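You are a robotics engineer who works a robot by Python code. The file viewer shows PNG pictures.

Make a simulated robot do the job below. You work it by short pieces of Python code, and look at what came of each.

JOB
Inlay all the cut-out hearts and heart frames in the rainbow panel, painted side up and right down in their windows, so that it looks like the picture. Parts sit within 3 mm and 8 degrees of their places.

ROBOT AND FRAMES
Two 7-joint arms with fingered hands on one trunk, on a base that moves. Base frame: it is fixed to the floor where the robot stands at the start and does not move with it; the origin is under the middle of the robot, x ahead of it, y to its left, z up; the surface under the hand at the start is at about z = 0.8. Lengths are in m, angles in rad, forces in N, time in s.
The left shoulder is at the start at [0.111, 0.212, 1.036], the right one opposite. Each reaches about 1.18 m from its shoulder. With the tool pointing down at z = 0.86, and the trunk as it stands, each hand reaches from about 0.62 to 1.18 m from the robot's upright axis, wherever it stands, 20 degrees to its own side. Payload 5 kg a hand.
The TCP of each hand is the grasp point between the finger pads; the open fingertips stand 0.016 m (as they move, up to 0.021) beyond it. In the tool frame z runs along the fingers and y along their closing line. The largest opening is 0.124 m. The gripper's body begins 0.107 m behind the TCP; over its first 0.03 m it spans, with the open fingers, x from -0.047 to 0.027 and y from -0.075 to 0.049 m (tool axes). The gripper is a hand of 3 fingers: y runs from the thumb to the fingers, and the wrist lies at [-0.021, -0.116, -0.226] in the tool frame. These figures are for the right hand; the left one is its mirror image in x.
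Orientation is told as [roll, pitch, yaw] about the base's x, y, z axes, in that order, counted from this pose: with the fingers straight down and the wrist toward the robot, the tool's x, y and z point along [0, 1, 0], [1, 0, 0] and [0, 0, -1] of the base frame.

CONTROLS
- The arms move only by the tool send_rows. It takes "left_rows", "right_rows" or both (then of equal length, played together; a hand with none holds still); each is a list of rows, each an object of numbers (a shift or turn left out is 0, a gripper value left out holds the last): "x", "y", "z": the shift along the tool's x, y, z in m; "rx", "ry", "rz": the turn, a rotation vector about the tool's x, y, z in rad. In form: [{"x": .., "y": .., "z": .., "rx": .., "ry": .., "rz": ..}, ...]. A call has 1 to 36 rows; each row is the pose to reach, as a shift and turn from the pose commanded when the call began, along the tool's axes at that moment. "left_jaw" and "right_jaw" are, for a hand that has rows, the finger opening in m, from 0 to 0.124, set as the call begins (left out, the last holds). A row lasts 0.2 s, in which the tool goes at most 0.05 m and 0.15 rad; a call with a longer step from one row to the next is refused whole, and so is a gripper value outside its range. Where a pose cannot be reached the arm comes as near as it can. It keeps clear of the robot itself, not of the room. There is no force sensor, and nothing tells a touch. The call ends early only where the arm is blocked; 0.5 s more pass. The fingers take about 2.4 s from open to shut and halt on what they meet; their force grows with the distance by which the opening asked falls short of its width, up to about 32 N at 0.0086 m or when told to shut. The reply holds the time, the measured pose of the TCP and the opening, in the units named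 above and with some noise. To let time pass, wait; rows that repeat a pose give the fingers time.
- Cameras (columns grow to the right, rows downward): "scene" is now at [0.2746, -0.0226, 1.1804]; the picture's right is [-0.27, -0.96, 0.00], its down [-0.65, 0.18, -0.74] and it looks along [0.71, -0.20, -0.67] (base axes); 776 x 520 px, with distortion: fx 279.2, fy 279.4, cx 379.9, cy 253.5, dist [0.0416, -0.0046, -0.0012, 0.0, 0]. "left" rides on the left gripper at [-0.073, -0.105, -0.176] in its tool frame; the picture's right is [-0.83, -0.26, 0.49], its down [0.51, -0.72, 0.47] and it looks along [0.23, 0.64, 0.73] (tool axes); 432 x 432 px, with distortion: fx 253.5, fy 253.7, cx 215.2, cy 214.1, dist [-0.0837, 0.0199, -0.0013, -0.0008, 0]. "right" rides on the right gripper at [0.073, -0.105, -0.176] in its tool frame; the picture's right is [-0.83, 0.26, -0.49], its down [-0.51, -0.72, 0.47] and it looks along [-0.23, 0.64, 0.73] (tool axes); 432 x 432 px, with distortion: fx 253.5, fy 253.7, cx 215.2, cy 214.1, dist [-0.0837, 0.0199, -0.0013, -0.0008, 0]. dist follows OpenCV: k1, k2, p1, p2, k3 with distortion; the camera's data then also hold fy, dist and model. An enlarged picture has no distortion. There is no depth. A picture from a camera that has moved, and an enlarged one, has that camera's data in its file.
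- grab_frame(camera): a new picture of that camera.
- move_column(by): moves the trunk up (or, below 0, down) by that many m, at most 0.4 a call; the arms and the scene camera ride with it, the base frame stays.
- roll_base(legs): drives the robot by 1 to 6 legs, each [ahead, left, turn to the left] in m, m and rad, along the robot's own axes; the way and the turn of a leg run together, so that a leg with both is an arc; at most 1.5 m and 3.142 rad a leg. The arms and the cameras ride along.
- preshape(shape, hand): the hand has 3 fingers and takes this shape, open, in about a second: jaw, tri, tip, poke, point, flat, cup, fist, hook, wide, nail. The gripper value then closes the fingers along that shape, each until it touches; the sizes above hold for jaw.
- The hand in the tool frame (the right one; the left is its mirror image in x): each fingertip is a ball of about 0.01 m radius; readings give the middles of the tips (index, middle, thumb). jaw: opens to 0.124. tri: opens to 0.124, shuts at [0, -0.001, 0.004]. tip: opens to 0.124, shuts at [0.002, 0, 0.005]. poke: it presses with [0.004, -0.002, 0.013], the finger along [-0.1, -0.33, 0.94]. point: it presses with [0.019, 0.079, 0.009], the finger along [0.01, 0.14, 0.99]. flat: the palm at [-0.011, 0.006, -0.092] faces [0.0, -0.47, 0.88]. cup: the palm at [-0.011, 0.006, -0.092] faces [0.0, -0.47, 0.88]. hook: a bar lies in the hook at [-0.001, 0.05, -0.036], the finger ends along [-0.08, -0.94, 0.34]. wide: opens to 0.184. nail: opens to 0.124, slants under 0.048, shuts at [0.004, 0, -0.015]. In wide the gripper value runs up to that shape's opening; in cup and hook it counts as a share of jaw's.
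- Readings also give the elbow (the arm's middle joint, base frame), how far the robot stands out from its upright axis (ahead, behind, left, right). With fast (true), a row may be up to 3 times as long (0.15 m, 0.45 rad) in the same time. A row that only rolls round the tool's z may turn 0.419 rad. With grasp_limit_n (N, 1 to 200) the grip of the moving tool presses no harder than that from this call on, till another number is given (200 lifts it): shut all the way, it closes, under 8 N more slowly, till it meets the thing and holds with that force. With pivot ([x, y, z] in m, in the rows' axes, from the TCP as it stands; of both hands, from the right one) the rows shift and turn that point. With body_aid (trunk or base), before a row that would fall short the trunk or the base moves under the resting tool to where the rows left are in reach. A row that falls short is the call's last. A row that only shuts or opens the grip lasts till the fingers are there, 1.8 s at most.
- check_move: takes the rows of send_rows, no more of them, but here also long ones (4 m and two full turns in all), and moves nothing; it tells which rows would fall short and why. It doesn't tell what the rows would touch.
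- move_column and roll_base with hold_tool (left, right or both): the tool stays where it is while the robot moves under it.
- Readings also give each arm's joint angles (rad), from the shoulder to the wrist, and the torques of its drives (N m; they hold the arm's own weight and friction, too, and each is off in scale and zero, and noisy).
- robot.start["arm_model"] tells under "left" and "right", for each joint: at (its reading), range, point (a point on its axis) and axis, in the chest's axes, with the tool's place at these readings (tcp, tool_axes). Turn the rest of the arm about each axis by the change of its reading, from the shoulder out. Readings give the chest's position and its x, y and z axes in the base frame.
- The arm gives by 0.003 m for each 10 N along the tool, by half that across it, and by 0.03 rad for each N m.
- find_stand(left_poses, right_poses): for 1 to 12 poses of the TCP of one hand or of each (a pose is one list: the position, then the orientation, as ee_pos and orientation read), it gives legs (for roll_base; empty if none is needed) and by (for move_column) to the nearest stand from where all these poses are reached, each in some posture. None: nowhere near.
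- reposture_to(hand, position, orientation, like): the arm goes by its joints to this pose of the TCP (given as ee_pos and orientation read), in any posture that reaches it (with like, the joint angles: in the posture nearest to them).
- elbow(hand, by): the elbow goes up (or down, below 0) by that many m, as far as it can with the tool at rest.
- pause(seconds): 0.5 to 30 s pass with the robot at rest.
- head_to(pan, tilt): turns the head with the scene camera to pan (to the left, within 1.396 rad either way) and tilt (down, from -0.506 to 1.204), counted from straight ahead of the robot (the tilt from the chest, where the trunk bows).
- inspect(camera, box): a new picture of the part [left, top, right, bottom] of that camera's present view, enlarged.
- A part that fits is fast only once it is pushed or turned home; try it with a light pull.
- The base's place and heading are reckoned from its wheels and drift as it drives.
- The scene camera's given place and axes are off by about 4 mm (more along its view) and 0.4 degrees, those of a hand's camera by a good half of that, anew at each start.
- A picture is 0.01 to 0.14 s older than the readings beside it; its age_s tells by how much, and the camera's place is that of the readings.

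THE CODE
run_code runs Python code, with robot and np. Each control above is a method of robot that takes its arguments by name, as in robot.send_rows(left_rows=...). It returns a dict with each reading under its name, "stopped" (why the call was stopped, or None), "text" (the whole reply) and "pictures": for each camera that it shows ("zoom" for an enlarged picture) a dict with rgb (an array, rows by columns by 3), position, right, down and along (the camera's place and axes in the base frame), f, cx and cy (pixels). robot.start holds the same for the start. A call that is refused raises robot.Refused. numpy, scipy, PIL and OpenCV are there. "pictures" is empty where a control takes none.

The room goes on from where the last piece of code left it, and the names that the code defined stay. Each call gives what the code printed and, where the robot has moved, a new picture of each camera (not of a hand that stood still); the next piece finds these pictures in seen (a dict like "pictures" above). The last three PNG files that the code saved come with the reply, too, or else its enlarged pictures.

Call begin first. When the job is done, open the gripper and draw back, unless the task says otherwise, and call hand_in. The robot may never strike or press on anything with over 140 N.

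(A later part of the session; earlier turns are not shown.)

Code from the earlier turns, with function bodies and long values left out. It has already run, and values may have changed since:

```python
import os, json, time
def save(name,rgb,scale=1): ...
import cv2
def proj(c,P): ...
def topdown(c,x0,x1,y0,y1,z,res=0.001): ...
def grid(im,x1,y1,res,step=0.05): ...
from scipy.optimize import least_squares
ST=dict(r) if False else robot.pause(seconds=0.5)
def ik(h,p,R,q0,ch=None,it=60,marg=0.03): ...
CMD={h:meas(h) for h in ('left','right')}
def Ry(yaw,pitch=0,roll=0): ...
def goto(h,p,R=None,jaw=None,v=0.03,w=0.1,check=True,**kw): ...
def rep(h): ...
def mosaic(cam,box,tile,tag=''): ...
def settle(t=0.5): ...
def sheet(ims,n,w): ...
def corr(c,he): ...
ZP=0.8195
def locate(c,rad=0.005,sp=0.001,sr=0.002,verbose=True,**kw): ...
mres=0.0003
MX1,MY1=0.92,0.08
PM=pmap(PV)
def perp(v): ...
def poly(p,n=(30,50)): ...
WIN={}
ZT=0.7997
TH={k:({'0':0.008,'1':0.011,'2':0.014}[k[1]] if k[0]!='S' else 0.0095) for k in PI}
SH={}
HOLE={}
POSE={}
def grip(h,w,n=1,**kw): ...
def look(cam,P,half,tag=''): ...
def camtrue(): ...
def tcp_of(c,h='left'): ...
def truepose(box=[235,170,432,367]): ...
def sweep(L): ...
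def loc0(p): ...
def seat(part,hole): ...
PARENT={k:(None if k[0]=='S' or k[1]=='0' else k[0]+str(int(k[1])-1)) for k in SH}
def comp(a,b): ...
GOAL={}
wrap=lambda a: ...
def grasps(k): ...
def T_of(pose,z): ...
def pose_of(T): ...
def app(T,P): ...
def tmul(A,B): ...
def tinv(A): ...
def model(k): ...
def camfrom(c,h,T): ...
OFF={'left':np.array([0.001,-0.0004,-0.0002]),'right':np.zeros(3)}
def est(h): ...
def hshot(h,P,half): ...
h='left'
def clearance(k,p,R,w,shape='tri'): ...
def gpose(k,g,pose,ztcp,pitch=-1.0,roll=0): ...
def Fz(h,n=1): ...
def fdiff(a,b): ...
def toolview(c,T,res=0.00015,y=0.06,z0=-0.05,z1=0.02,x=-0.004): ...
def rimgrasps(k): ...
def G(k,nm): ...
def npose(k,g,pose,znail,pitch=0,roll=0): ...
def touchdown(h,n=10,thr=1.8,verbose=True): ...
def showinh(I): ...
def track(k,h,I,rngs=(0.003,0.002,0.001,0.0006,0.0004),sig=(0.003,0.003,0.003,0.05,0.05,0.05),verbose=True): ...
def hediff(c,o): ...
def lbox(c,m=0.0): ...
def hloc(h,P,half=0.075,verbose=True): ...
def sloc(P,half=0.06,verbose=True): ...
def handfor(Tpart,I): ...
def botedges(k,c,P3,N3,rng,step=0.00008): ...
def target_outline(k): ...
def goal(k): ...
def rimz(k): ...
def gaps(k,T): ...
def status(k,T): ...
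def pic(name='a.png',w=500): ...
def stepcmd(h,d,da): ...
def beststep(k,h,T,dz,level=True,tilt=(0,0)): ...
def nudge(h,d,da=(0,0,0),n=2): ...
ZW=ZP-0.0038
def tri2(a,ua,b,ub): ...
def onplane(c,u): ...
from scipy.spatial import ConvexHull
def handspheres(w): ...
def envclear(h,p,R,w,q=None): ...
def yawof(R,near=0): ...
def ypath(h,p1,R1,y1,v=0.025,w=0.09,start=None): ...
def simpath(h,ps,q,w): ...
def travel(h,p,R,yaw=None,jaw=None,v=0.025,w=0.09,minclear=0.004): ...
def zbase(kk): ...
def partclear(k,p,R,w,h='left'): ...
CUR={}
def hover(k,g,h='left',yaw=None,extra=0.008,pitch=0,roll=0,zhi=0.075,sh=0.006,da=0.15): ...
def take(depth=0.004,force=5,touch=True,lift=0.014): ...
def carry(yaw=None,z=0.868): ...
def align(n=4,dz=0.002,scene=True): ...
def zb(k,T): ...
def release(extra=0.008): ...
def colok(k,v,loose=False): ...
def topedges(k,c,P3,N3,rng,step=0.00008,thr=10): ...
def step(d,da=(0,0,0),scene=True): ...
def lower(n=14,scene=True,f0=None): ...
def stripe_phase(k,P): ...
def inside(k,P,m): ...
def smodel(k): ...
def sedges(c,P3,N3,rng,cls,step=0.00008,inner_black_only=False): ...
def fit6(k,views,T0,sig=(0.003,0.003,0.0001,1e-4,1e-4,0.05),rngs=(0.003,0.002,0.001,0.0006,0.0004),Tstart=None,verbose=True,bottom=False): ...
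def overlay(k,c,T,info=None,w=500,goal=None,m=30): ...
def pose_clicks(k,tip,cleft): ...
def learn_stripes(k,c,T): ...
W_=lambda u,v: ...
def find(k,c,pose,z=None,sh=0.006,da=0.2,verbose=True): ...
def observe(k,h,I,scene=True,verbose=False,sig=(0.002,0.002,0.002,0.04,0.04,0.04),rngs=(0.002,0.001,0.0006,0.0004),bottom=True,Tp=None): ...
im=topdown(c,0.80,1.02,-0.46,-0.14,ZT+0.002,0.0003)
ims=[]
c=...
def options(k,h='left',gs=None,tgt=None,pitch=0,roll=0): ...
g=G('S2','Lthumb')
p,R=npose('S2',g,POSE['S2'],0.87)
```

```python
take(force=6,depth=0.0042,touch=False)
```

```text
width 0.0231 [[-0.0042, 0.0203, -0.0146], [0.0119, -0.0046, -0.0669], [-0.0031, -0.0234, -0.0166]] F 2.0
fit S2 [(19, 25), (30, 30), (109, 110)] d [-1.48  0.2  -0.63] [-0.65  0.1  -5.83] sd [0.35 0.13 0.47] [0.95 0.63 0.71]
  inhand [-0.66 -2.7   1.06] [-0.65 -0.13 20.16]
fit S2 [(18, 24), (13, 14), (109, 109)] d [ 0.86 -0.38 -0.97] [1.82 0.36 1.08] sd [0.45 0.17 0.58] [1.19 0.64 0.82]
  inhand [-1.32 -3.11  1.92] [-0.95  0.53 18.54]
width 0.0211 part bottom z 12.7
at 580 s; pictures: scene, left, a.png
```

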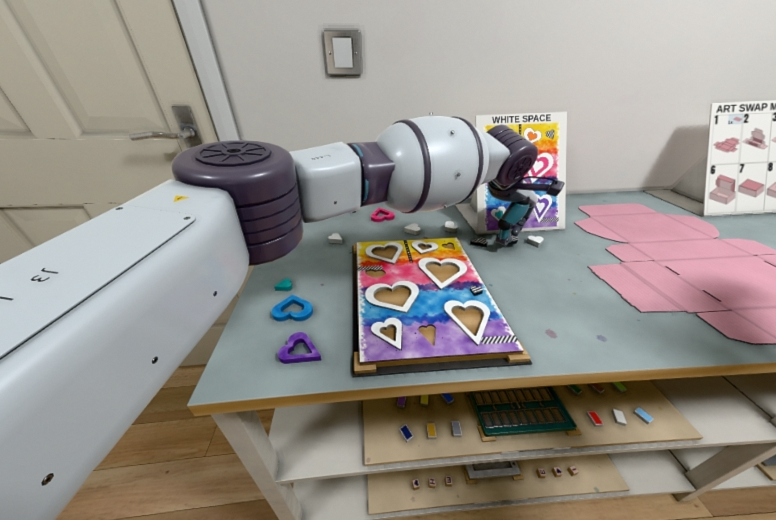

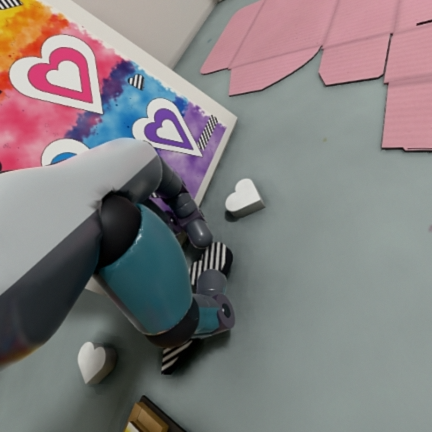

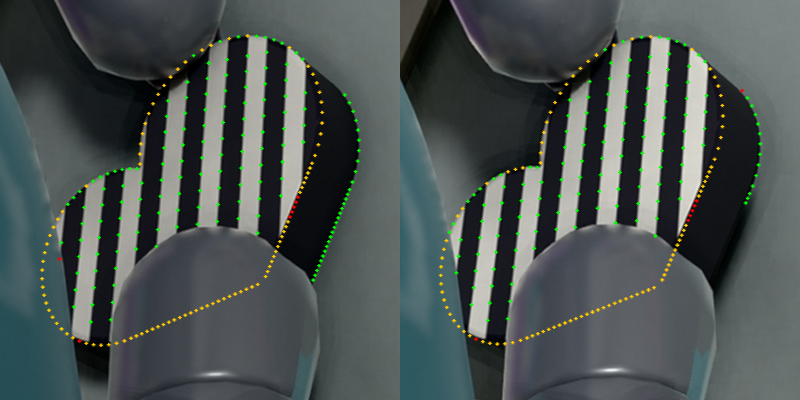

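```python
goto(h,CMD[h][0]+[-0.03,0,0.01],v=0.006); settle(); CUR['I'],c,T,info=track('S2',h,CUR['I']); print(ST['left_grip_width'])
carry(yaw=-28); align()
```

```text
fit S2 [(20, 27), (20, 20), (110, 110)] d [ 0.27 -0.08 -0.41] [ 0.26 -0.11  0.09] sd [0.44 0.15 0.58] [1.02 0.59 0.71]
  inhand [-1.15 -2.87  2.33] [-0.67  0.53 18.63]
0.0211
put at [0.745 0.005 0.836] [  0.8  -0.3 -27.6]
fit S2 [(20, 28), (19, 20), (110, 111)] d [ 0.3  -0.02 -0.28] [0.37 0.16 0.1 ] sd [0.47 0.12 0.59] [0.92 0.72 0.74]
  inhand [-0.99 -2.64  2.61] [-0.32  0.75 18.73]
fit S2 [(24, 31), (25, 25), (29, 29), (32, 34), (109, 111), (73, 73)] d [-0.63  0.35 -0.1 ] [-1.98 -2.77 -0.83] sd [0.14 0.06 0.15] [0.5  0.43 0.47]
  S2 err xy [-0.18 -0.38] yaw -0.93 | tilt(rx,ry) [-2.1 -3. ] | bottom over rim 12.2..14.2 (floor -3.8) | margin -0.04
  step [  0.   0. -11.] [0.5 3.5 1. ] -> margin -0.01
fit S2 [(18, 26), (19, 19), (25, 26), (7, 14), (108, 110), (64, 65)] d [-0.23 -0.04  0.29] [-0.33  0.03 -0.09] sd [0.14 0.07 0.17] [0.58 0.48 0.52]
  S2 err xy [-0.9 -0.4] yaw -0.13 | tilt(rx,ry) [-0.3 -0.2] | bottom over rim 2.7..2.9 (floor -3.8) | margin -0.55
  step [ 1.  0. -1.] [0. 0. 0.] -> margin 0.04
fit S2 [(16, 20), (18, 19), (24, 24), (13, 17), (107, 108), (62, 62)] d [ 0.6   0.12 -0.2 ] [1.   1.29 0.02] sd [0.14 0.07 0.17] [0.6  0.46 0.57]
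  S2 err xy [ 0.62 -0.16] yaw -0.15 | tilt(rx,ry) [0.6 1.2] | bottom over rim 1.0..1.7 (floor -3.8) | margin -0.21
  step [-1.  0.  1.] [ 0.  -1.5  0. ] -> margin 0.06
fit S2 [(15, 20), (19, 19), (24, 25), (9, 13), (107, 108), (65, 66)] d [-0.03  0.    0.05] [0.09 0.29 0.1 ] sd [0.15 0.07 0.17] [0.59 0.47 0.55]
  S2 err xy [-0.08 -0.43] yaw -0.04 | tilt(rx,ry) [0.3 0.4] | bottom over rim 2.3..2.5 (floor -3.8) | margin 0.01
  step [0. 0. 0.] [ 0.   0.  -0.5] -> margin 0.02
at 596 s; pictures: scene, left, a.png
```

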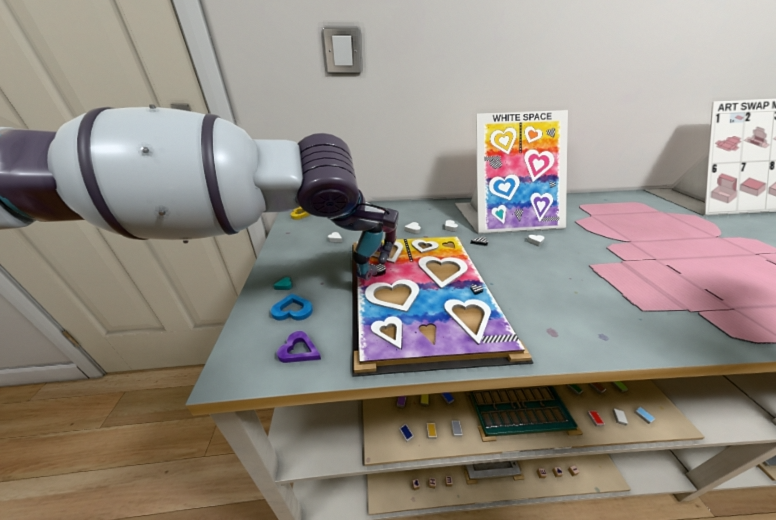

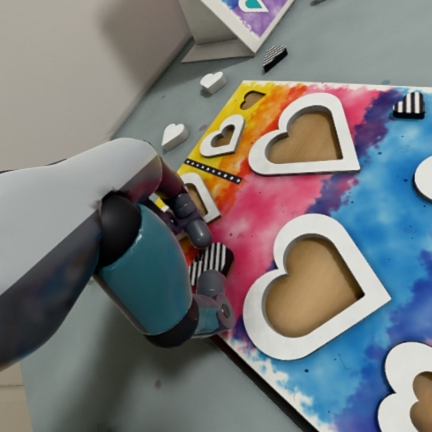

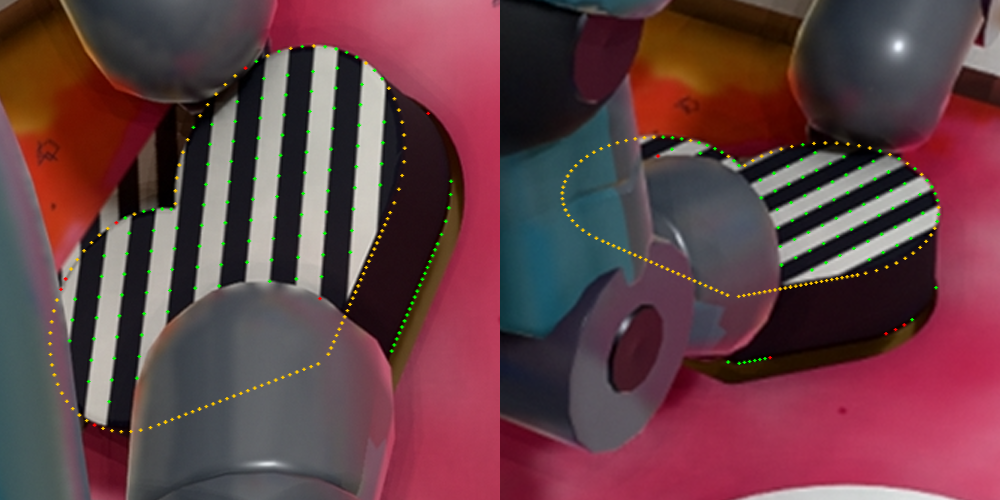

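```python
if lower(): release()
```

```text
fit S2 [(17, 21), (19, 19), (27, 28), (21, 28), (107, 107), (64, 65)] d [ 0.1   0.01 -0.15] [-0.01 -0.21 -0.05] sd [0.14 0.07 0.16] [0.56 0.41 0.53]
  S2 err xy [ 0.02 -0.32] yaw -0.05 | tilt(rx,ry) [0.3 0.1] | bottom over rim 1.2..1.4 (floor -3.8) | margin 0.14
  F 0.3 lag 0.0 [ 0.  0. -1.] 0.0 [ 1.3 -1.   0. ]
fit S2 [(17, 24), (17, 22), (23, 29), (2, 7), (108, 108), (65, 66)] d [-0.17 -0.08  0.3 ] [0.43 0.77 0.38] sd [0.15 0.08 0.18] [0.61 0.49 0.55]
  S2 err xy [-0.17 -0.35] yaw 0.30 | tilt(rx,ry) [0.7 0.9] | bottom over rim 0.1..0.7 (floor -3.8) | margin 0.08
  F -1.1 lag 0.0 [ 0.  0. -1.] 0.0 [ 1.4 -1.  -0.1]
fit S2 [(20, 26), (20, 21), (0, 0), (0, 1), (109, 109), (66, 66)] d [ 0.19 -0.05 -0.16] [0.61 0.41 0.51] sd [0.18 0.09 0.2 ] [0.65 0.5  0.6 ]
  S2 err xy [-0.06 -0.25] yaw 0.81 | tilt(rx,ry) [1.3 1.4] | bottom over rim -1.3..-0.2 (floor -3.8) | margin 0.21
  F 0.7 lag 0.1 [ 0.  0. -1.] 0.0 [ 1.4 -0.9 -0.1]
fit S2 [(23, 25), (21, 22), (0, 0), (0, 0), (109, 109), (66, 66)] d [ 0.19 -0.03 -0.19] [0.27 0.09 0.17] sd [0.18 0.09 0.2 ] [0.66 0.48 0.62]
  S2 err xy [ 0.03 -0.23] yaw 0.97 | tilt(rx,ry) [1.6 1.5] | bottom over rim -2.4..-1.0 (floor -3.8) | margin 0.19
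  F 0.2 lag 0.0 [ 0.  0. -1.] 0.0 [ 1.3 -0.9  0.1]
fit S2 [(23, 25), (22, 22), (0, 0), (0, 0), (109, 109), (66, 66)] d [-0.19 -0.01  0.23] [0.11 0.25 0.13] sd [0.18 0.1  0.2 ] [0.68 0.48 0.64]
  S2 err xy [-0.11 -0.21] yaw 1.12 | tilt(rx,ry) [1.7 1.7] | bottom over rim -3.3..-1.9 (floor -3.8) | margin 0.20
  F -0.3 lag 0.3 [ 0.  0. -1.] 0.0 [ 1.4 -0.9 -0. ]
SEATED
fit S2 [(25, 28), (23, 26), (0, 0), (0, 0), (89, 89), (115, 116)] d [-0.17 -0.26  0.35] [0.11 0.47 0.93] sd [0.11 0.05 0.12] [0.35 0.29 0.34]
  S2 err xy [-0.35 -0.45] yaw 2.05 | tilt(rx,ry) [0.1 0.5] | bottom over rim -3.6..-3.3 (floor -3.8) | margin -0.20
DONE S2 8
at 604 s; pictures: scene, left, a.png
```

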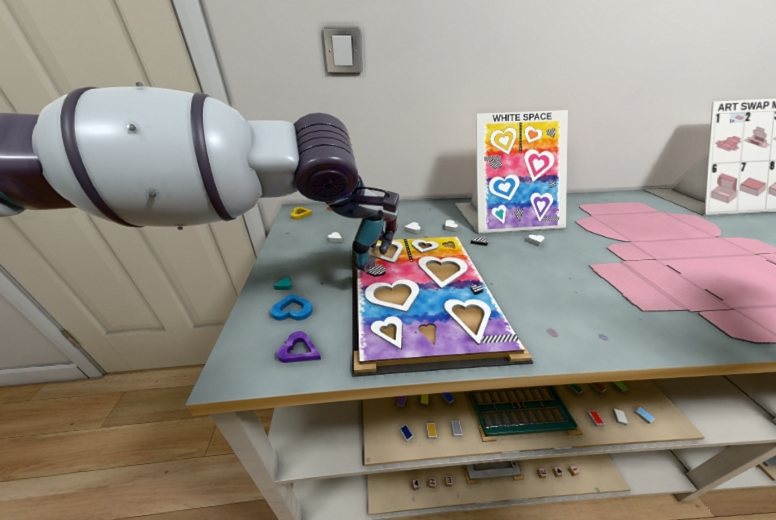

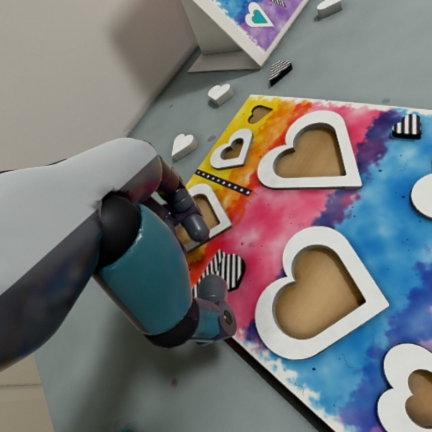

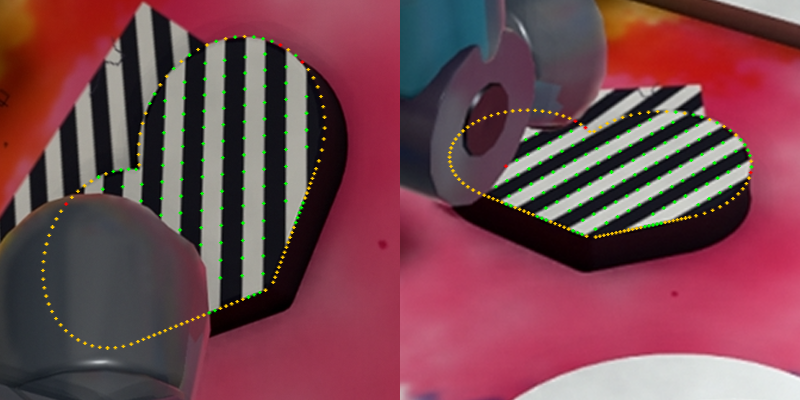

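```python
def putdown(xy,yaw,z=0.862):
    k,h,I=CUR['k'],CUR['h'],CUR['I']
    goto(h,np.r_[CMD[h][0][:2],z],v=0.008)
    a=pose_of(tmul((np.zeros(3),Ry(yaw)),I))[2]; pose=np.r_[xy,a]
    p,R=handfor(T_of(pose,ZT+0.006),I); travel(h,np.r_[p[:2],z]-OFF[h],R,yaw,v=0.02,w=0.07); settle()
    I,c,T,info=track(k,h,I)
    if info[0][0].sum()<30: save('a.png',overlay(k,c,T,info[0])); raise RuntimeError('lost?')
    p,R=handfor(T_of(pose,ZT+0.004),I); goto(h,p-OFF[h],R,v=0.008)
    touchdown(h,n=6,thr=1.2)
    grip(h,max(ST[h+'_grip_width'],CUR['g']['w']-0.006)+0.009,3)
    goto(h,CMD[h][0]+[0,0,0.004],v=0.002); goto(h,CMD[h][0]+[0,0,0.024],v=0.008); settle()
    c=hshot(h,np.r_[xy,ZT+TH[k]],0.05); T,info=find(k,c,pose); POSE[k]=pose_of(T); save('a.png',overlay(k,c,T,info[0],w=400)); print(POSE[k],info[0][0].sum())
goto(h,np.r_[CMD[h][0][:2],0.875],v=0.012); travel(h,[0.83,-0.27,0.872],Ry(28),28,jaw=0.035)
hover('S4','Lfing',yaw=28,extra=0.005,zhi=0.06); take(force=6,depth=0.0045,touch=False)
```

```text
clear [(57.6, 'panel'), (68.1, 'panel'), (41.6, 'panel'), (23.2, 'B2')] [0.201 0.007]
moved [-0.8 -0.7] 0.3 dz 0.3 inl 181
width 0.0192 [[-0.005, 0.0184, -0.0146], [0.0123, -0.0031, -0.0707], [-0.003, -0.023, -0.0166]] F 3.6
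fit S4 [(21, 28), (38, 38), (85, 85)] d [-1.94 -3.27 -0.96] [-0.3   0.24  2.33] sd [0.18 0.32 0.52] [0.57 0.75 0.29]
  inhand [-1.71 -0.17  1.  ] [  -0.29   -0.25 -106.15]
fit S4 [(30, 33), (26, 26), (82, 82)] d [ 0.09  0.2  -0.35] [-0.12 -0.33  0.08] sd [0.19 0.34 0.56] [0.55 0.79 0.29]
  inhand [-3.48 -1.14  2.52] [  -1.8    -1.53 -101.92]
width 0.0168 part bottom z 11.8
at 622 s; pictures: scene, left, a.png
```

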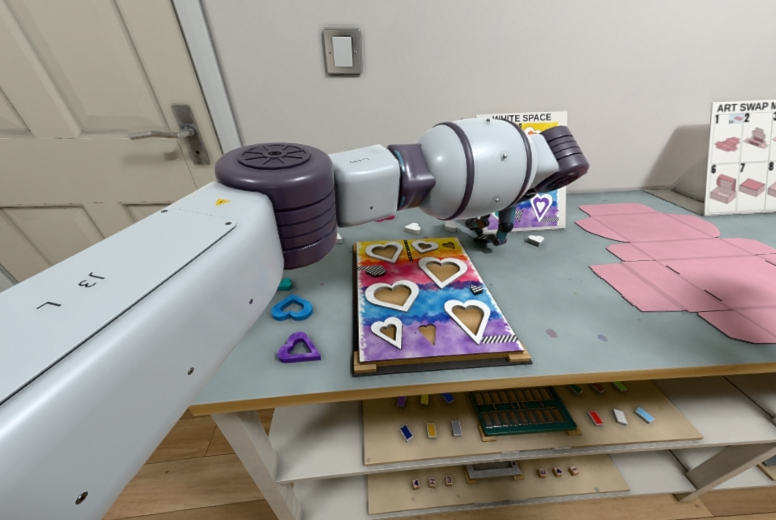

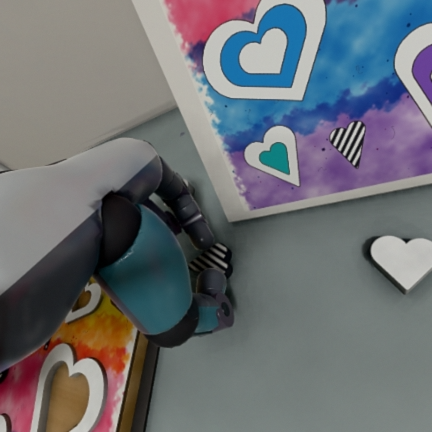

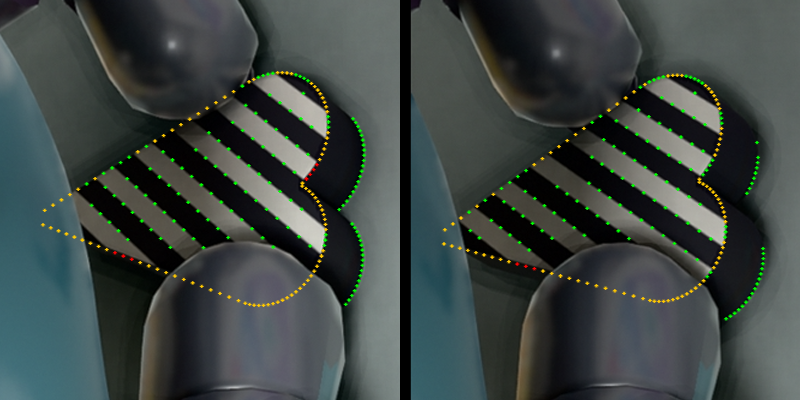

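```python
goto(h,CMD[h][0]+[-0.04,-0.02,0.0],v=0.006); settle(); CUR['I'],c,T,info=track('S4',h,CUR['I']); print(ST['left_grip_width'])
putdown([0.77,-0.31],55,z=0.825); options('S4')
```

```text
fit S4 [(29, 32), (25, 26), (76, 76)] d [ 0.1   0.16 -0.26] [ 0.3  -0.03 -0.  ] sd [0.23 0.41 0.68] [0.57 0.83 0.3 ]
  inhand [-3.35 -0.95  2.78] [  -1.68   -1.24 -101.92]
0.0168
fit S4 [(21, 27), (50, 51), (83, 83)] d [ 0.05  0.44 -0.63] [ 0.38 -0.62 -0.08] sd [0.05 0.41 0.58] [0.66 0.59 0.25]
  inhand [-3.19 -0.48  3.43] [  -0.97   -1.4  -102.  ]
touch [(0.8058, -0.4), (0.8048, -0.9), (0.8038, -0.2), (0.8028, -0.0), (0.8018, 2.7)]
[ 0.77031213 -0.31102725 -0.79729263] 159
S4 Lthumb    w28.5 -117 OK wall 241 card 104 nb (43.6, 'panel') =>  -56 OK
S4 Lfing     w28.5   63 OK wall 337 card 108 nb (50.8, 'panel') => -236 OK/ 124 --
S4 Rthumb    w27.6   16 OK wall 309 card  87 nb (82.3, 'panel') =>   77 OK
S4 Rfing     w27.6 -164 -- wall 203 card  76 nb (81.0, 'panel') => -103 OK
at 639 s; pictures: scene, left, a.png
```

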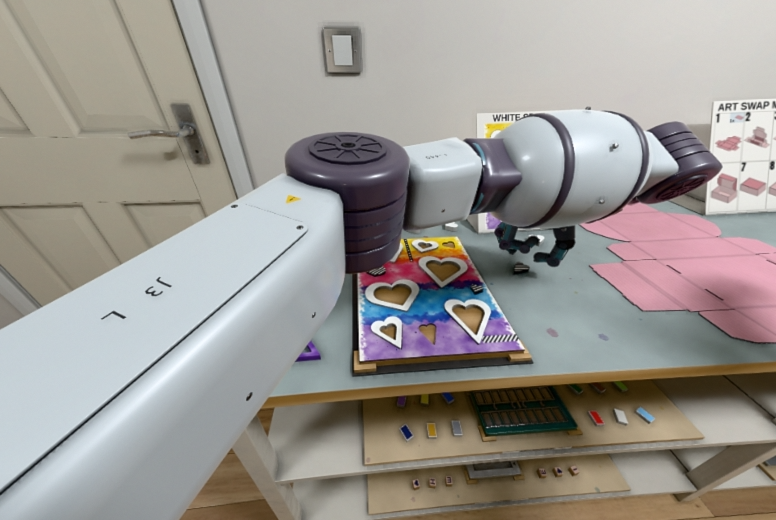

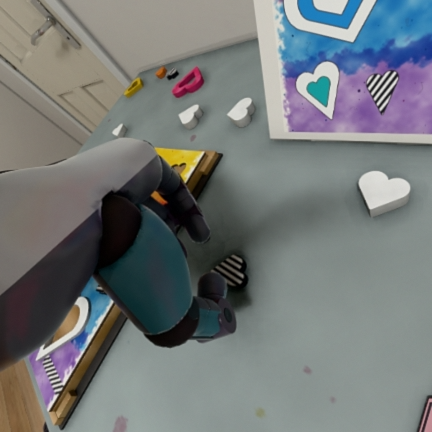

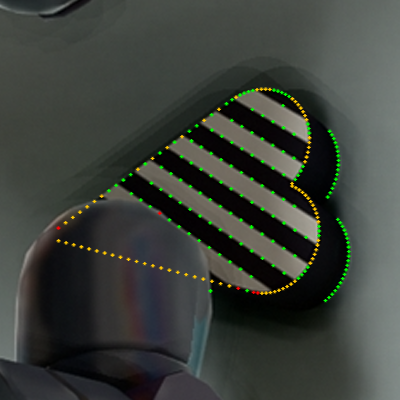

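```python
hover('S4','Lthumb',yaw=-117,extra=0.006); take(force=5,depth=0.004,touch=False)
carry(yaw=-52); align()
```

```text
clear [(69.9, 'panel'), (44.4, 'panel'), (105.9, 'Y2'), (108.1, 'Y2')] [0.241 0.105]
moved [ 0.7 -0.1] -0.2 dz -0.0 inl 151
width 0.0216 [[-0.0057, 0.0191, -0.0146], [0.0122, -0.005, -0.0688], [-0.0033, -0.0231, -0.0167]] F 2.7
fit S4 [(31, 40), (17, 18), (86, 86)] d [ 0.36  1.41 -0.55] [-0.3  -0.61 -2.19] sd [0.04 0.43 0.62] [0.87 0.71 0.23]
  inhand [-9.48 -4.57  1.36] [ 0.24 -0.64 69.33]
fit S4 [(41, 44), (7, 7), (85, 85)] d [ 0.01 -0.06 -0.21] [-0.16 -0.13 -0.02] sd [0.04 0.47 0.65] [0.9  0.78 0.22]
  inhand [-8.92 -4.13  2.62] [ 1.61 -1.71 68.41]
width 0.0219 part bottom z 12.2
put at [ 0.596 -0.08   0.836] [ -2.2  -0.9 -53.4]
fit S4 [(38, 38), (18, 18), (82, 82)] d [-1.49 -0.24 -1.35] [ 2.98 -2.34 -1.97] sd [0.44 0.22 0.73] [0.83 0.8  0.24]
  inhand [-9.61 -5.01  3.97] [ 3.99 -4.64 66.29]
fit S4 [(37, 37), (37, 38), (17, 17), (20, 20), (83, 83), (84, 84)] d [-0.14  0.06  0.26] [ 0.2  -0.24  0.03] sd [0.15 0.07 0.2 ] [0.59 0.38 0.16]
  S4 err xy [-0.27  0.64] yaw 0.15 | tilt(rx,ry) [ 0.  -0.4] | bottom over rim 13.8..14.0 (floor -3.8) | margin -0.26
  step [  0.  -1. -12.] [ 0.  0. -1.] -> margin 0.08
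fit S4 [(11, 27), (22, 29), (0, 15), (20, 20), (58, 82), (85, 86)] d [-1.9   1.21  3.4 ] [-0.08  0.39 -0.05] sd [0.2  0.08 0.25] [0.68 0.43 0.2 ]
  S4 err xy [-1.72  0.47] yaw -0.77 | tilt(rx,ry) [-0.2  0.2] | bottom over rim 3.6..3.8 (floor -3.8) | margin -1.18
  step [ 2.  0. -2.] [0. 0. 1.] -> margin 0.04
fit S4 [(30, 31), (21, 22), (18, 18), (20, 20), (85, 85), (88, 88)] d [ 2.41 -1.13 -2.96] [ 1.63 -0.1  -2.29] sd [0.16 0.07 0.22] [0.6  0.4  0.17]
  S4 err xy [2.23 0.46] yaw -2.31 | tilt(rx,ry) [ 1.5 -0.1] | bottom over rim 0.2..1.0 (floor -3.8) | margin -2.04
  step [-2.  0.  1.] [-1.  -1.   2.5] -> margin 0.11
fit S4 [(30, 32), (29, 30), (17, 18), (19, 20), (85, 85), (87, 89)] d [-0.38 -0.22  0.3 ] [0.14 1.05 1.1 ] sd [0.18 0.07 0.24] [0.59 0.4  0.17]
  S4 err xy [-0.24 -1.01] yaw 1.44 | tilt(rx,ry) [0.3 1.2] | bottom over rim 1.7..2.6 (floor -3.8) | margin -1.14
  step [0. 1. 0.] [ 0.5 -1.  -1. ] -> margin 0.12
fit S4 [(31, 32), (28, 30), (18, 18), (19, 20), (85, 85), (88, 88)] d [ 0.12 -0.07 -0.18] [-0.03 -0.02  0.02] sd [0.17 0.07 0.22] [0.58 0.39 0.17]
  S4 err xy [ 0.26 -0.1 ] yaw 0.41 | tilt(rx,ry) [-0.2  0.1] | bottom over rim 1.8..1.9 (floor -3.8) | margin 0.15
at 676 s; pictures: scene, left, a.png
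```

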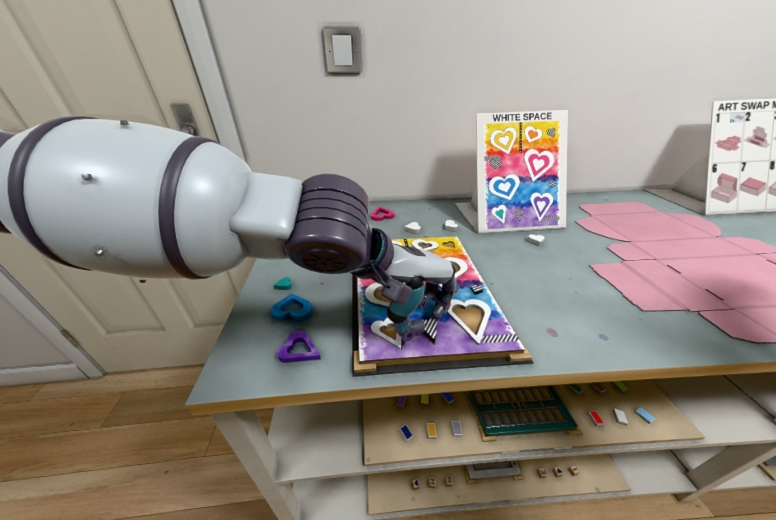

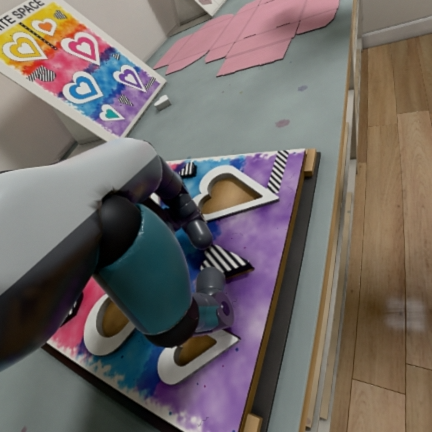

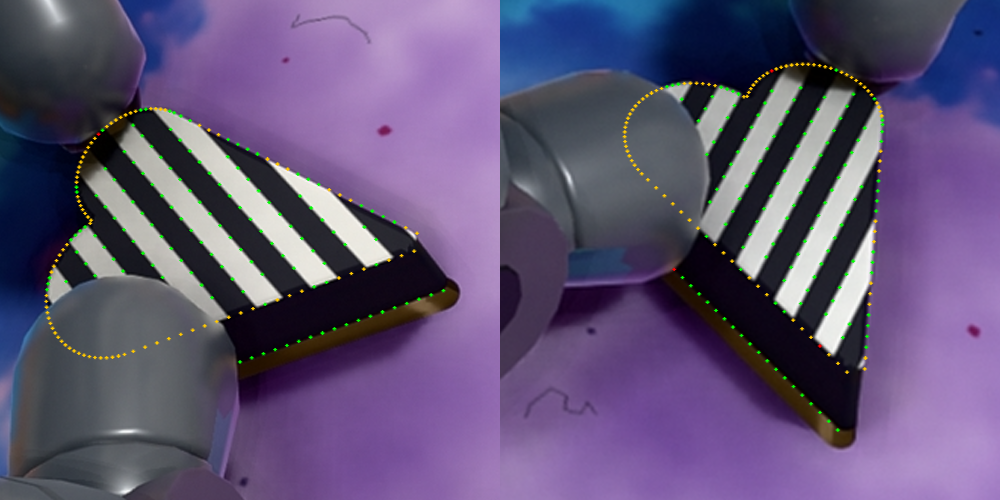

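```python
_obs0=observe
def observe(k,h,I,**kw):
    import io,contextlib
    best=None; off0=OFF[h].copy()
    for t in range(3):
        OFF[h]=off0.copy(); buf=io.StringIO()
        with contextlib.redirect_stdout(buf): T,I2=_obs0(k,h,I,**kw)
        _,views,_,info=observe.last
        q=min(i[0].sum()/max(i[2].sum(),1) for i in info[:len(views)] if i[2].sum()>12) if any(i[2].sum()>12 for i in info[:len(views)]) else 0
        if best is None or q>best[0]: best=(q,T,I2,observe.last,observe.Th,OFF[h].copy(),buf.getvalue())
        if q>0.8: break
        print('  (poor fit %.2f)'%q)
    q,T,I2,observe.last,observe.Th,OFF[h],txt=best; print(txt,end=''); return T,I2
if lower(): release()
```

```text
Traceback (most recent call last):
  File "code71", line 14, in <module>
    if lower(): release()
       ~~~~~^^
  File "code54", line 4, in lower
    z=zb(k,T); d=np.zeros(3); da=np.zeros(3); e=(pose_of(T)-goal(k))[:2]*1000; hz=observe.Th[0][2]
                                                                                  ^^^^^^^^^^
AttributeError: 'function' object has no attribute 'Th'
at 676 s; pictures: scene
```

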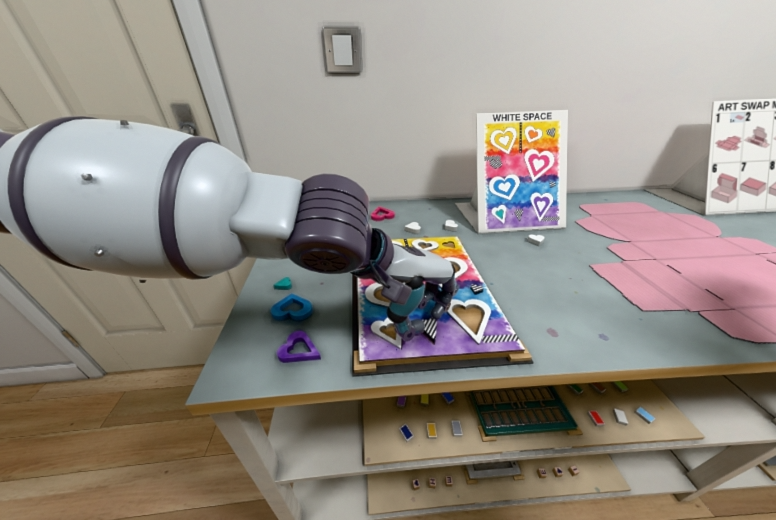

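```python
CUR['T'],CUR['I']=observe('S4',h,CUR['I'],verbose=True)
if lower(): release()
```

```text
locate n 14 / 31 d [-0.2  0.5 -0.   1.9 -0.1 -4.7] rms 0.75 shift [ 0.3  -0.22]
locate n 25 / 34 d [-0.2  0.1 -0.   0.5  0.3  0.2] rms 0.2 shift [0.21 0.04]
fit S4 [(30, 30), (30, 31), (18, 18), (20, 20), (85, 85), (88, 88)] d [-0.08  0.05  0.08] [ 0.02  0.04 -0.01] sd [0.17 0.07 0.22] [0.56 0.38 0.17]
  S4 err xy [ 0.23 -0.03] yaw 0.44 | tilt(rx,ry) [-0.2  0.3] | bottom over rim 1.8..2.0 (floor -3.8) | margin 0.18
fit S4 [(30, 32), (29, 29), (18, 18), (19, 20), (85, 85), (88, 88)] d [-0.04  0.01  0.1 ] [ 0.05  0.07 -0.01] sd [0.17 0.07 0.22] [0.58 0.39 0.17]
  S4 err xy [0.11 0.05] yaw 0.44 | tilt(rx,ry) [-0.2  0.4] | bottom over rim 1.0..1.2 (floor -3.8) | margin 0.27
  F -0.4 lag 0.0 [ 0.  0. -1.] 0.0 [ 1.4 -0.8  0.5]
  (poor fit 0.54)
fit S4 [(26, 31), (20, 29), (13, 14), (15, 16), (85, 85), (88, 88)] d [-0.23  0.15  0.25] [ 0.11 -0.54 -0.09] sd [0.17 0.08 0.22] [0.74 0.5  0.16]
  S4 err xy [-0.93  0.02] yaw 0.35 | tilt(rx,ry) [-0.1 -0.1] | bottom over rim -0.2..-0.1 (floor -3.8) | margin -0.12
  F -0.4 lag 0.1 [ 0.  0. -1.] 0.0 [ 0.5 -1.   0. ]
fit S4 [(29, 32), (23, 23), (0, 0), (0, 0), (84, 84), (87, 88)] d [-0.25  0.33 -0.59] [-2.95  0.53 -0.11] sd [0.19 0.08 0.23] [0.69 0.36 0.17]
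  S4 err xy [0.15 0.36] yaw 0.18 | tilt(rx,ry) [-2.9  0.2] | bottom over rim -1.9..-0.5 (floor -3.8) | margin 0.05
  F 0.6 lag 0.1 [ 1.  0. -1.] 0.0 [ 0.9 -0.5  0.7]
fit S4 [(31, 33), (24, 25), (0, 0), (0, 0), (84, 84), (88, 88)] d [ 0.2  -0.13 -0.38] [-0.44 -0.2   0.02] sd [0.19 0.08 0.23] [0.64 0.36 0.18]
  S4 err xy [0.34 0.06] yaw 0.20 | tilt(rx,ry) [-3.4 -0.2] | bottom over rim -3.3..-1.6 (floor -3.8) | margin 0.08
  F 0.1 lag 0.0 [ 0.  0. -1.] 0.0 [ 0.8 -0.6  0.8]
SEATED
fit S4 [(37, 44), (54, 63), (0, 0), (0, 0), (91, 91), (103, 103)] d [-0.49  0.25  0.3 ] [0.37 0.2  0.37] sd [0.14 0.06 0.2 ] [0.45 0.33 0.16]
  S4 err xy [-0.18  0.37] yaw 0.57 | tilt(rx,ry) [0.4 0.2] | bottom over rim -3.6..-3.4 (floor -3.8) | margin -0.05
DONE S4 9
at 684 s; pictures: scene, left, a.png
```

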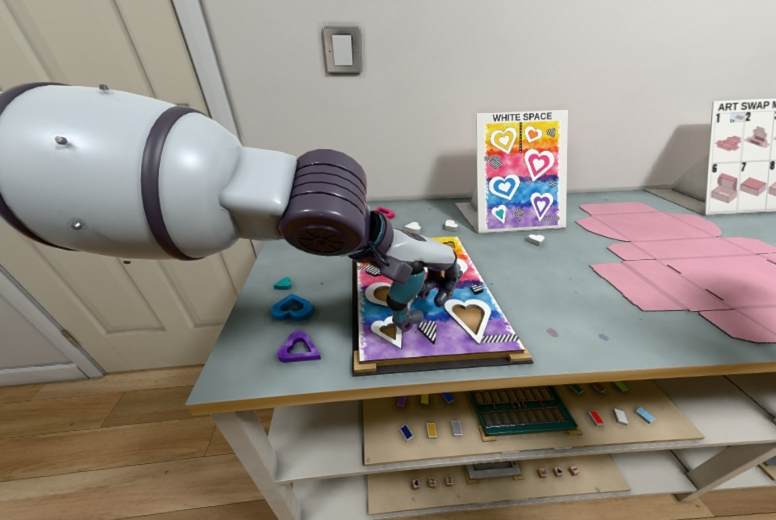

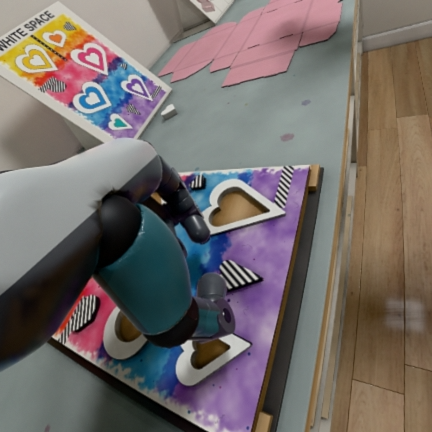

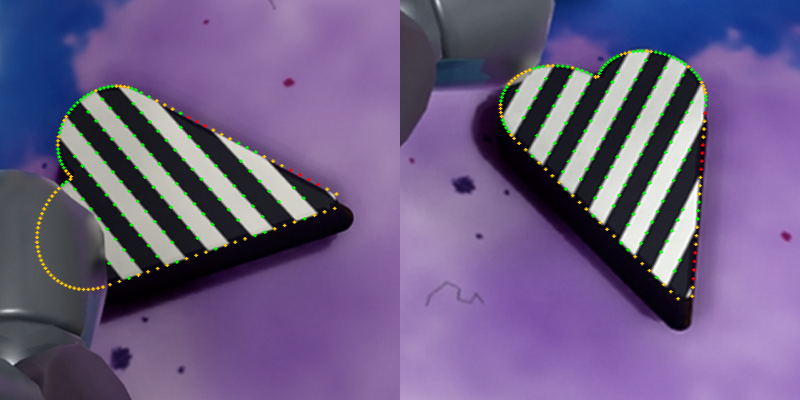

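```python
for kk in ('S1','S2','S3','S4'): TH[kk]=0.0095
def hp(im):
    L=np.log(im.astype(np.float32)+12); return cv2.GaussianBlur(L,(0,0),0.9)-cv2.GaussianBlur(L,(0,0),6)
PMH=hp(PM); msk=np.zeros(PM.shape[:2],np.uint8)
cv2.fillPoly(msk,[np.array([[93,191],[922,128],[1005,1224],[174,1286]])],1); msk=cv2.erode(msk,np.ones((31,31)))
wm=np.zeros_like(msk)
for p_ in WIN.values():
    Q=poly(p_); cv2.fillPoly(wm,[np.c_[(MY1-Q[:,1])/mres,(MX1-Q[:,0])/mres].round().astype(np.int32)],1)
msk[cv2.dilate(wm,np.ones((33,33)))>0]=0
gx=cv2.Sobel(PMH,-1,1,0);gy=cv2.Sobel(PMH,-1,0,1); bx=lambda a: cv2.blur(a.sum(2),(21,21)); a_,b_,c_=bx(gx*gx),bx(gx*gy),bx(gy*gy)
ev=(a_+c_)/2-np.sqrt(((a_-c_)/2)**2+b_**2); ev*=msk; PTS=[]
for r0 in range(0,ev.shape[0]-18,18):
    for c0_ in range(0,ev.shape[1]-18,18):
        b=ev[r0:r0+18,c0_:c0_+18]; j=np.unravel_index(b.argmax(),b.shape)
        if b[j]>2e-4: PTS.append((r0+j[0],c0_+j[1]))
PTS=np.array(PTS); print(len(PTS))
_locate_sift=locate
def locate(c,rad=0.004,sp=0.001,sr=0.002,verbose=True,**kw):
    o=c; tot=np.zeros(6); Wp=np.c_[MX1-PTS[:,0]*mres,MY1-PTS[:,1]*mres,np.full(len(PTS),ZP)]; H,W=c['rgb'].shape[:2]
    for it,S in enumerate((int(min(rad,0.005)/mres),3)):
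        uv=proj(o,Wp); vis=(uv[:,0]>12)&(uv[:,0]<W-12)&(uv[:,1]>12)&(uv[:,1]<H-12)
        if vis.sum()<10: print('locate: panel not in view'); return dict(c,located=False)
        lo=PTS[vis].min(0)-40; hi=PTS[vis].max(0)+40
        im=hp(topdown(o,MX1-(hi[0]+0.5)*mres,MX1-lo[0]*mres,MY1-(hi[1]+0.5)*mres,MY1-lo[1]*mres,ZP,mres)); A=[];B=[]
        for (r,cc),w in zip(PTS[vis],Wp[vis]):
            t=PMH[r-12:r+13,cc-12:cc+13]; r2,c2=r-lo[0],cc-lo[1]
            m=cv2.matchTemplate(im[r2-12-S:r2+13+S,c2-12-S:c2+13+S],t,cv2.TM_CCOEFF_NORMED); j,i=np.unravel_index(m.argmax(),m.shape)
            if m[j,i]<0.8 or not(0<j<2*S and 0<i<2*S): continue
            gv=np.array([m[j+1,i]-m[j-1,i],m[j,i+1]-m[j,i-1]])/2; hx=(m[j+1,i+1]-m[j+1,i-1]-m[j-1,i+1]+m[j-1,i-1])/4
            Hs=np.array([[m[j+1,i]-2*m[j,i]+m[j-1,i],hx],[hx,m[j,i+1]-2*m[j,i]+m[j,i-1]]])
            if np.linalg.eigvalsh(Hs).max()>-0.004: continue
            d=np.array([j-S,i-S])-np.clip(np.linalg.solve(Hs,gv),-1,1); A.append(w-np.r_[d*mres,0]); B.append(w)
        if len(A)<10: print('locate: few',len(A)); return dict(c,located=False)
        A=np.array(A);B=np.array(B); D=(A-B)[:,:2]; inl=np.linalg.norm(D-np.median(D,0),axis=1)<0.0012
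        uv=proj(o,A[inl]); Bi=B[inl]; sc=c['f']*0.00015/np.linalg.norm(Bi.mean(0)-c['position'])
        def f(x):
            r=(proj(corr(c,x),Bi)-uv).ravel()/sc; return np.r_[np.sign(r)*np.sqrt(np.log1p(r*r)),x[:3]/sp,x[3:]/sr]
        s=least_squares(f,tot,x_scale=0.001); tot=s.x; o=corr(c,tot)
    o['located']=True; o['nin']=int(inl.sum())
    if verbose or inl.sum()<25: print('locate n',inl.sum(),'/',len(A),'d',(tot*1000).round(1),'rms',np.sqrt(np.mean(s.fun[:-6]**2)).round(2))
    return o
def hloc(h,P,half=0.075,verbose=True):
    P=np.array(P); Pc=P+0.35*(np.array([0.71,-0.085,ZP])-P)*min(1,0.05/max(np.linalg.norm(np.array([0.71,-0.085])-P[:2])*0.35,1e-6))+CMD[h][1]@np.array([-0.02,0,0])
    return locate(hshot(h,Pc,max(half,0.09)),verbose=verbose,sp=0.002,sr=0.003)
def _obs0(k,h,I,scene=True,verbose=False,sig=(0.002,0.002,0.002,0.04,0.04,0.04),rngs=(0.002,0.001,0.0006,0.0004),bottom=True,Tp=None):
    P=(Tp or tmul(est(h),I))[0]; half=np.linalg.norm(poly(SH[PARENT[k] or k]),axis=1).max()
    c=hloc(h,P,0.09,verbose); Th=tcp_of(c,h)
    if c.get('located'): OFF[h]=Th[0]-CMD[h][0]
    c=camfrom(look(h,P+[0,0,TH[k]/2],max(0.03,min(half,0.05)+0.004)),h,Th); views=[c]
    if scene:
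        cs=sloc(P,0.075,verbose)
        if cs.get('located'): views.append(cs)
    if PARENT[k]:
        pk=PARENT[k]; Tq,iq=fit6(pk,views,T_of(POSE[pk],ZW-0.00005),sig=(0.0004,0.0004,0.00005,1e-4,1e-4,0.008),rngs=(0.0008,0.0005,0.0004),verbose=False)
        dq=pose_of(Tq)-POSE[pk]; n=[int(i[0].sum()) for i in iq]
        if np.linalg.norm(dq[:2])>0.0002 or verbose or sum(n)<40: print('  parent',n,(dq[:2]*1000).round(2),round(wrap(np.degrees(dq[2])),2))
        if sum(n)>=40: POSE[pk]=pose_of(Tq)
    T,info=fit6(k,views,Tp or tmul(Th,I),sig=sig,rngs=rngs,bottom=bottom)
    status(k,T); observe.last=(k,views,T,info); observe.Th=Th
    return T,tmul(tinv(Th),T)
t0=time.time()
for i in range(3): T,_=observe('S4',h,None,Tp=CUR['T'],bottom=False,verbose=True); print((OFF[h]*1000).round(2))
print(time.time()-t0); pic(w=300)
for kk in ('V1','B1','P1','Y1','T1','O1','S1'): options(kk)
```

```text
1506
locate n 256 / 256 d [ 0.2  0.5 -0.4  2.4 -1.3 -3.7] rms 0.45
locate n 303 / 303 d [-0.   0.3 -0.1  1.   0.1  0.1] rms 0.51
fit S4 [(39, 44), (53, 61), (0, 0), (0, 0), (91, 91), (103, 103)] d [-0.12  0.03  0.06] [ 0.17 -0.03  0.02] sd [0.15 0.06 0.2 ] [0.47 0.34 0.16]
  S4 err xy [-0.29  0.43] yaw 0.59 | tilt(rx,ry) [0.5 0.2] | bottom over rim -3.6..-3.3 (floor -3.8) | margin -0.16
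[0.76 0.15 0.54]
locate n 257 / 257 d [ 0.1  0.5 -0.1  2.5 -1.2 -3.7] rms 0.46
locate n 304 / 304 d [-0.   0.3 -0.1  1.  -0.   0. ] rms 0.52
fit S4 [(39, 44), (53, 61), (0, 0), (0, 0), (91, 91), (103, 103)] d [-0.09  0.03  0.02] [ 0.2  -0.04  0.01] sd [0.15 0.06 0.2 ] [0.47 0.34 0.16]
  S4 err xy [-0.26  0.43] yaw 0.58 | tilt(rx,ry) [0.6 0.2] | bottom over rim -3.6..-3.3 (floor -3.8) | margin -0.14
[0.77 0.15 0.52]
locate n 255 / 255 d [ 0.1  0.5 -0.1  2.6 -1.1 -3.7] rms 0.46
locate n 307 / 307 d [-0.   0.3 -0.1  1.   0.   0.1] rms 0.51
fit S4 [(39, 44), (53, 61), (0, 0), (0, 0), (91, 91), (103, 103)] d [-0.08  0.03  0.  ] [ 0.18 -0.06  0.01] sd [0.15 0.06 0.2 ] [0.47 0.34 0.16]
  S4 err xy [-0.25  0.43] yaw 0.58 | tilt(rx,ry) [0.5 0.1] | bottom over rim -3.6..-3.4 (floor -3.8) | margin -0.13
[0.78 0.16 0.51]
43.4003119468689
V1 Lthumbin  w6.8 -175 OK wall 396 card 338 nb (27.1, 'B1') => -243 OK/ 117 --
V1 Lindexin  w6.8    5 -- wall 500 card 401 nb (33.9, 'B1') =>  -63 OK
V1 Rthumbin  w7.5  -53 OK wall 482 card 349 nb (28.7, 'panel') => -121 OK
V1 Rindexin  w7.5 -233 OK/ 127 -- wall 391 card 285 nb (20.2, 'panel') =>   59 OK
B1 Lthumbin  w9.3  -30 OK wall 374 card 385 nb (38.8, 'T1') => -198 OK/ 162 --
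B1 Lindexin  w9.3 -210 OK/ 150 -- wall 280 card 285 nb (39.1, 'T1') =>  -18 OK
B1 Rthumbin  w11.2   50 OK wall 398 card 300 nb (10.2, 'T1') => -118 OK
B1 Rindexin  w11.2 -130 OK wall 292 card 392 nb (8.6, 'T1') =>   62 OK
P1 Lthumbin  w10.3  -39 OK wall  11 card 165 nb (72.4, 'S1') => -244 --/ 116 OK
P1 Lindexin  w10.3 -219 --/ 141 -- wall -84 card  61 nb (75.6, 'S1') =>  -64 OK
P1 Rthumbin  w9.4   66 OK wall  47 card  85 nb (19.3, 'S1') => -140 OK
P1 Rindexin  w9.4 -114 -- wall -50 card 177 nb (14.7, 'S1') =>   40 OK
Y1 Lthumbin  w8.5 -131 -- wall -77 card 394 nb (63.6, 'O1') => -207 OK/ 153 --
Y1 Lindexin  w8.5   49 OK wall  30 card 301 nb (63.8, 'O1') =>  -27 OK
Y1 Rthumbin  w8.9  -36 OK wall -20 card 415 nb (34.0, 'O1') => -112 OK
Y1 Rindexin  w8.9 -216 --/ 144 -- wall-114 card 312 nb (29.4, 'O1') =>   68 OK
T1 Lthumb    w25.9 -126 OK wall 243 card 396 nb (6.4, 'B1') =>  -36 OK
T1 Lfing     w25.9   54 OK wall 344 card 303 nb (5.6, 'B1') => -216 OK/ 144 --
T1 Rthumb    w26.9   -4 OK wall 318 card 391 nb (7.8, 'B1') =>   85 --
T1 Rfing     w26.9 -184 OK/ 176 -- wall 223 card 364 nb (6.5, 'B1') =>  -95 OK
O1 Lthumb    w29.8 -102 -- wall -76 card 306 nb (3.3, 'S1') =>  -59 OK
O1 Lfing     w29.8   78 -- wall -25 card 221 nb (7.0, 'S1') => -239 --/ 121 OK
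O1 Rthumb    w26.8  -19 OK wall -43 card 342 nb (26.6, 'Y1') =>   24 OK
O1 Rfing     w26.8 -199 --/ 161 -- wall-134 card 259 nb (27.7, 'Y1') => -156 OK
S1 Lthumb    w27.2 -208 --/ 152 -- wall-118 card 189 nb (26.2, 'O1') =>  -20 OK
S1 Lfing     w27.2  -28 OK wall -24 card 283 nb (24.5, 'O1') => -200 --/ 160 --
S1 Rthumb    w28.6 -105 -- wall -71 card 247 nb (4.3, 'O1') =>   83 OK
S1 Rfing     w28.6   75 -- wall  -9 card 160 nb (0.6, 'O1') =>  -97 OK
at 684 s; pictures: a.png
```

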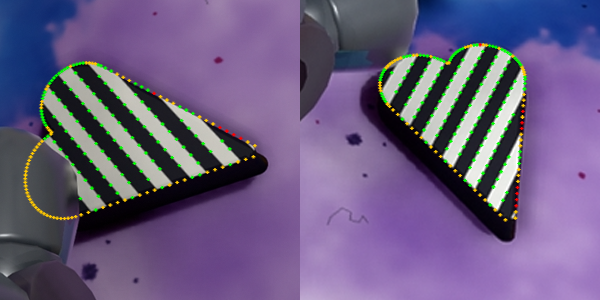

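```python
hover('B1','Rthumbin',yaw=50); take(force=8,depth=0.004,touch=False)
carry(yaw=-115); align()
```

```text
clear [(48.3, 'T1'), (29.8, 'V1'), (19.5, 'T1'), (10.2, 'T1')] [0.398 0.3  ]
fit B1 [(96, 122)] d [0.05 0.09 0.05] [ 0.   -0.    0.44] sd [0.05 0.08 0.1 ] [0.01 0.01 0.18]
moved [-0.8  0.5] -0.1 dz 1.0 inl 120
width 0.0038 [[-0.0051, 0.0105, -0.0137], [0.0119, -0.0043, -0.0696], [-0.0031, -0.015, -0.016]] F -4.6
fit B1 [(107, 110)] d [-2.84 -0.58 -0.25] [-0.11  0.12 -3.54] sd [0.05 0.2  0.36] [0.31 0.42 0.2 ]
  inhand [ -4.71 -25.04   1.59] [ 1.0000e-01 -1.1000e-01  1.2885e+02]
fit B1 [(98, 103)] d [-0.01  0.02 -0.06] [ 0.1   0.06 -0.03] sd [0.05 0.21 0.37] [0.35 0.47 0.22]
  inhand [ -4.21 -25.     2.11] [ -1.88  -2.03 128.66]
width 0.0037 part bottom z 14.2
put at [ 0.666 -0.053  0.84 ] [  -2.8    0.2 -115.3]
fit B1 [(113, 116)] d [-0.74  0.07 -1.69] [-3.69 -7.03  0.09] sd [0.05 0.24 0.5 ] [0.37 0.52 0.21]
  inhand [ -3.34 -24.68   3.66] [ -7.15  -7.99 129.22]
fit B1 [(103, 120), (119, 122), (11, 15), (44, 64)] d [ 0.03  0.07 -1.07] [-1.56  0.    0.27] sd [0.04 0.03 0.05] [0.12 0.14 0.13]
  B1 err xy [ 0.02 -0.76] yaw 0.32 | tilt(rx,ry) [-1.5 -0.2] | bottom over rim 11.4..13.3 (floor -8.0) | margin -0.18
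  step [  0.   1. -11.] [-1.   1.  -0.5] -> margin 0.26
fit B1 [(109, 119), (128, 129), (11, 14), (50, 62)] d [0.04 0.03 0.02] [-0.13 -0.09 -0.07] sd [0.04 0.03 0.05] [0.13 0.13 0.14]
  B1 err xy [0.81 0.51] yaw -0.04 | tilt(rx,ry) [-0.5  0. ] | bottom over rim 1.8..2.4 (floor -8.0) | margin -0.38
  step [-1.  0.  0.] [ 0.   0.  -0.5] -> margin 0.18
fit B1 [(105, 116), (126, 128), (13, 14), (44, 61)] d [ 0.06 -0.04 -0.07] [-0.06  0.02 -0.02] sd [0.04 0.03 0.05] [0.13 0.13 0.14]
  B1 err xy [0.1  0.45] yaw -0.55 | tilt(rx,ry) [-0.5  0. ] | bottom over rim 1.7..2.4 (floor -8.0) | margin 0.13
  step [0. 0. 0.] [0. 0. 0.] -> margin 0.13
at 720 s; pictures: scene, left, a.png
```

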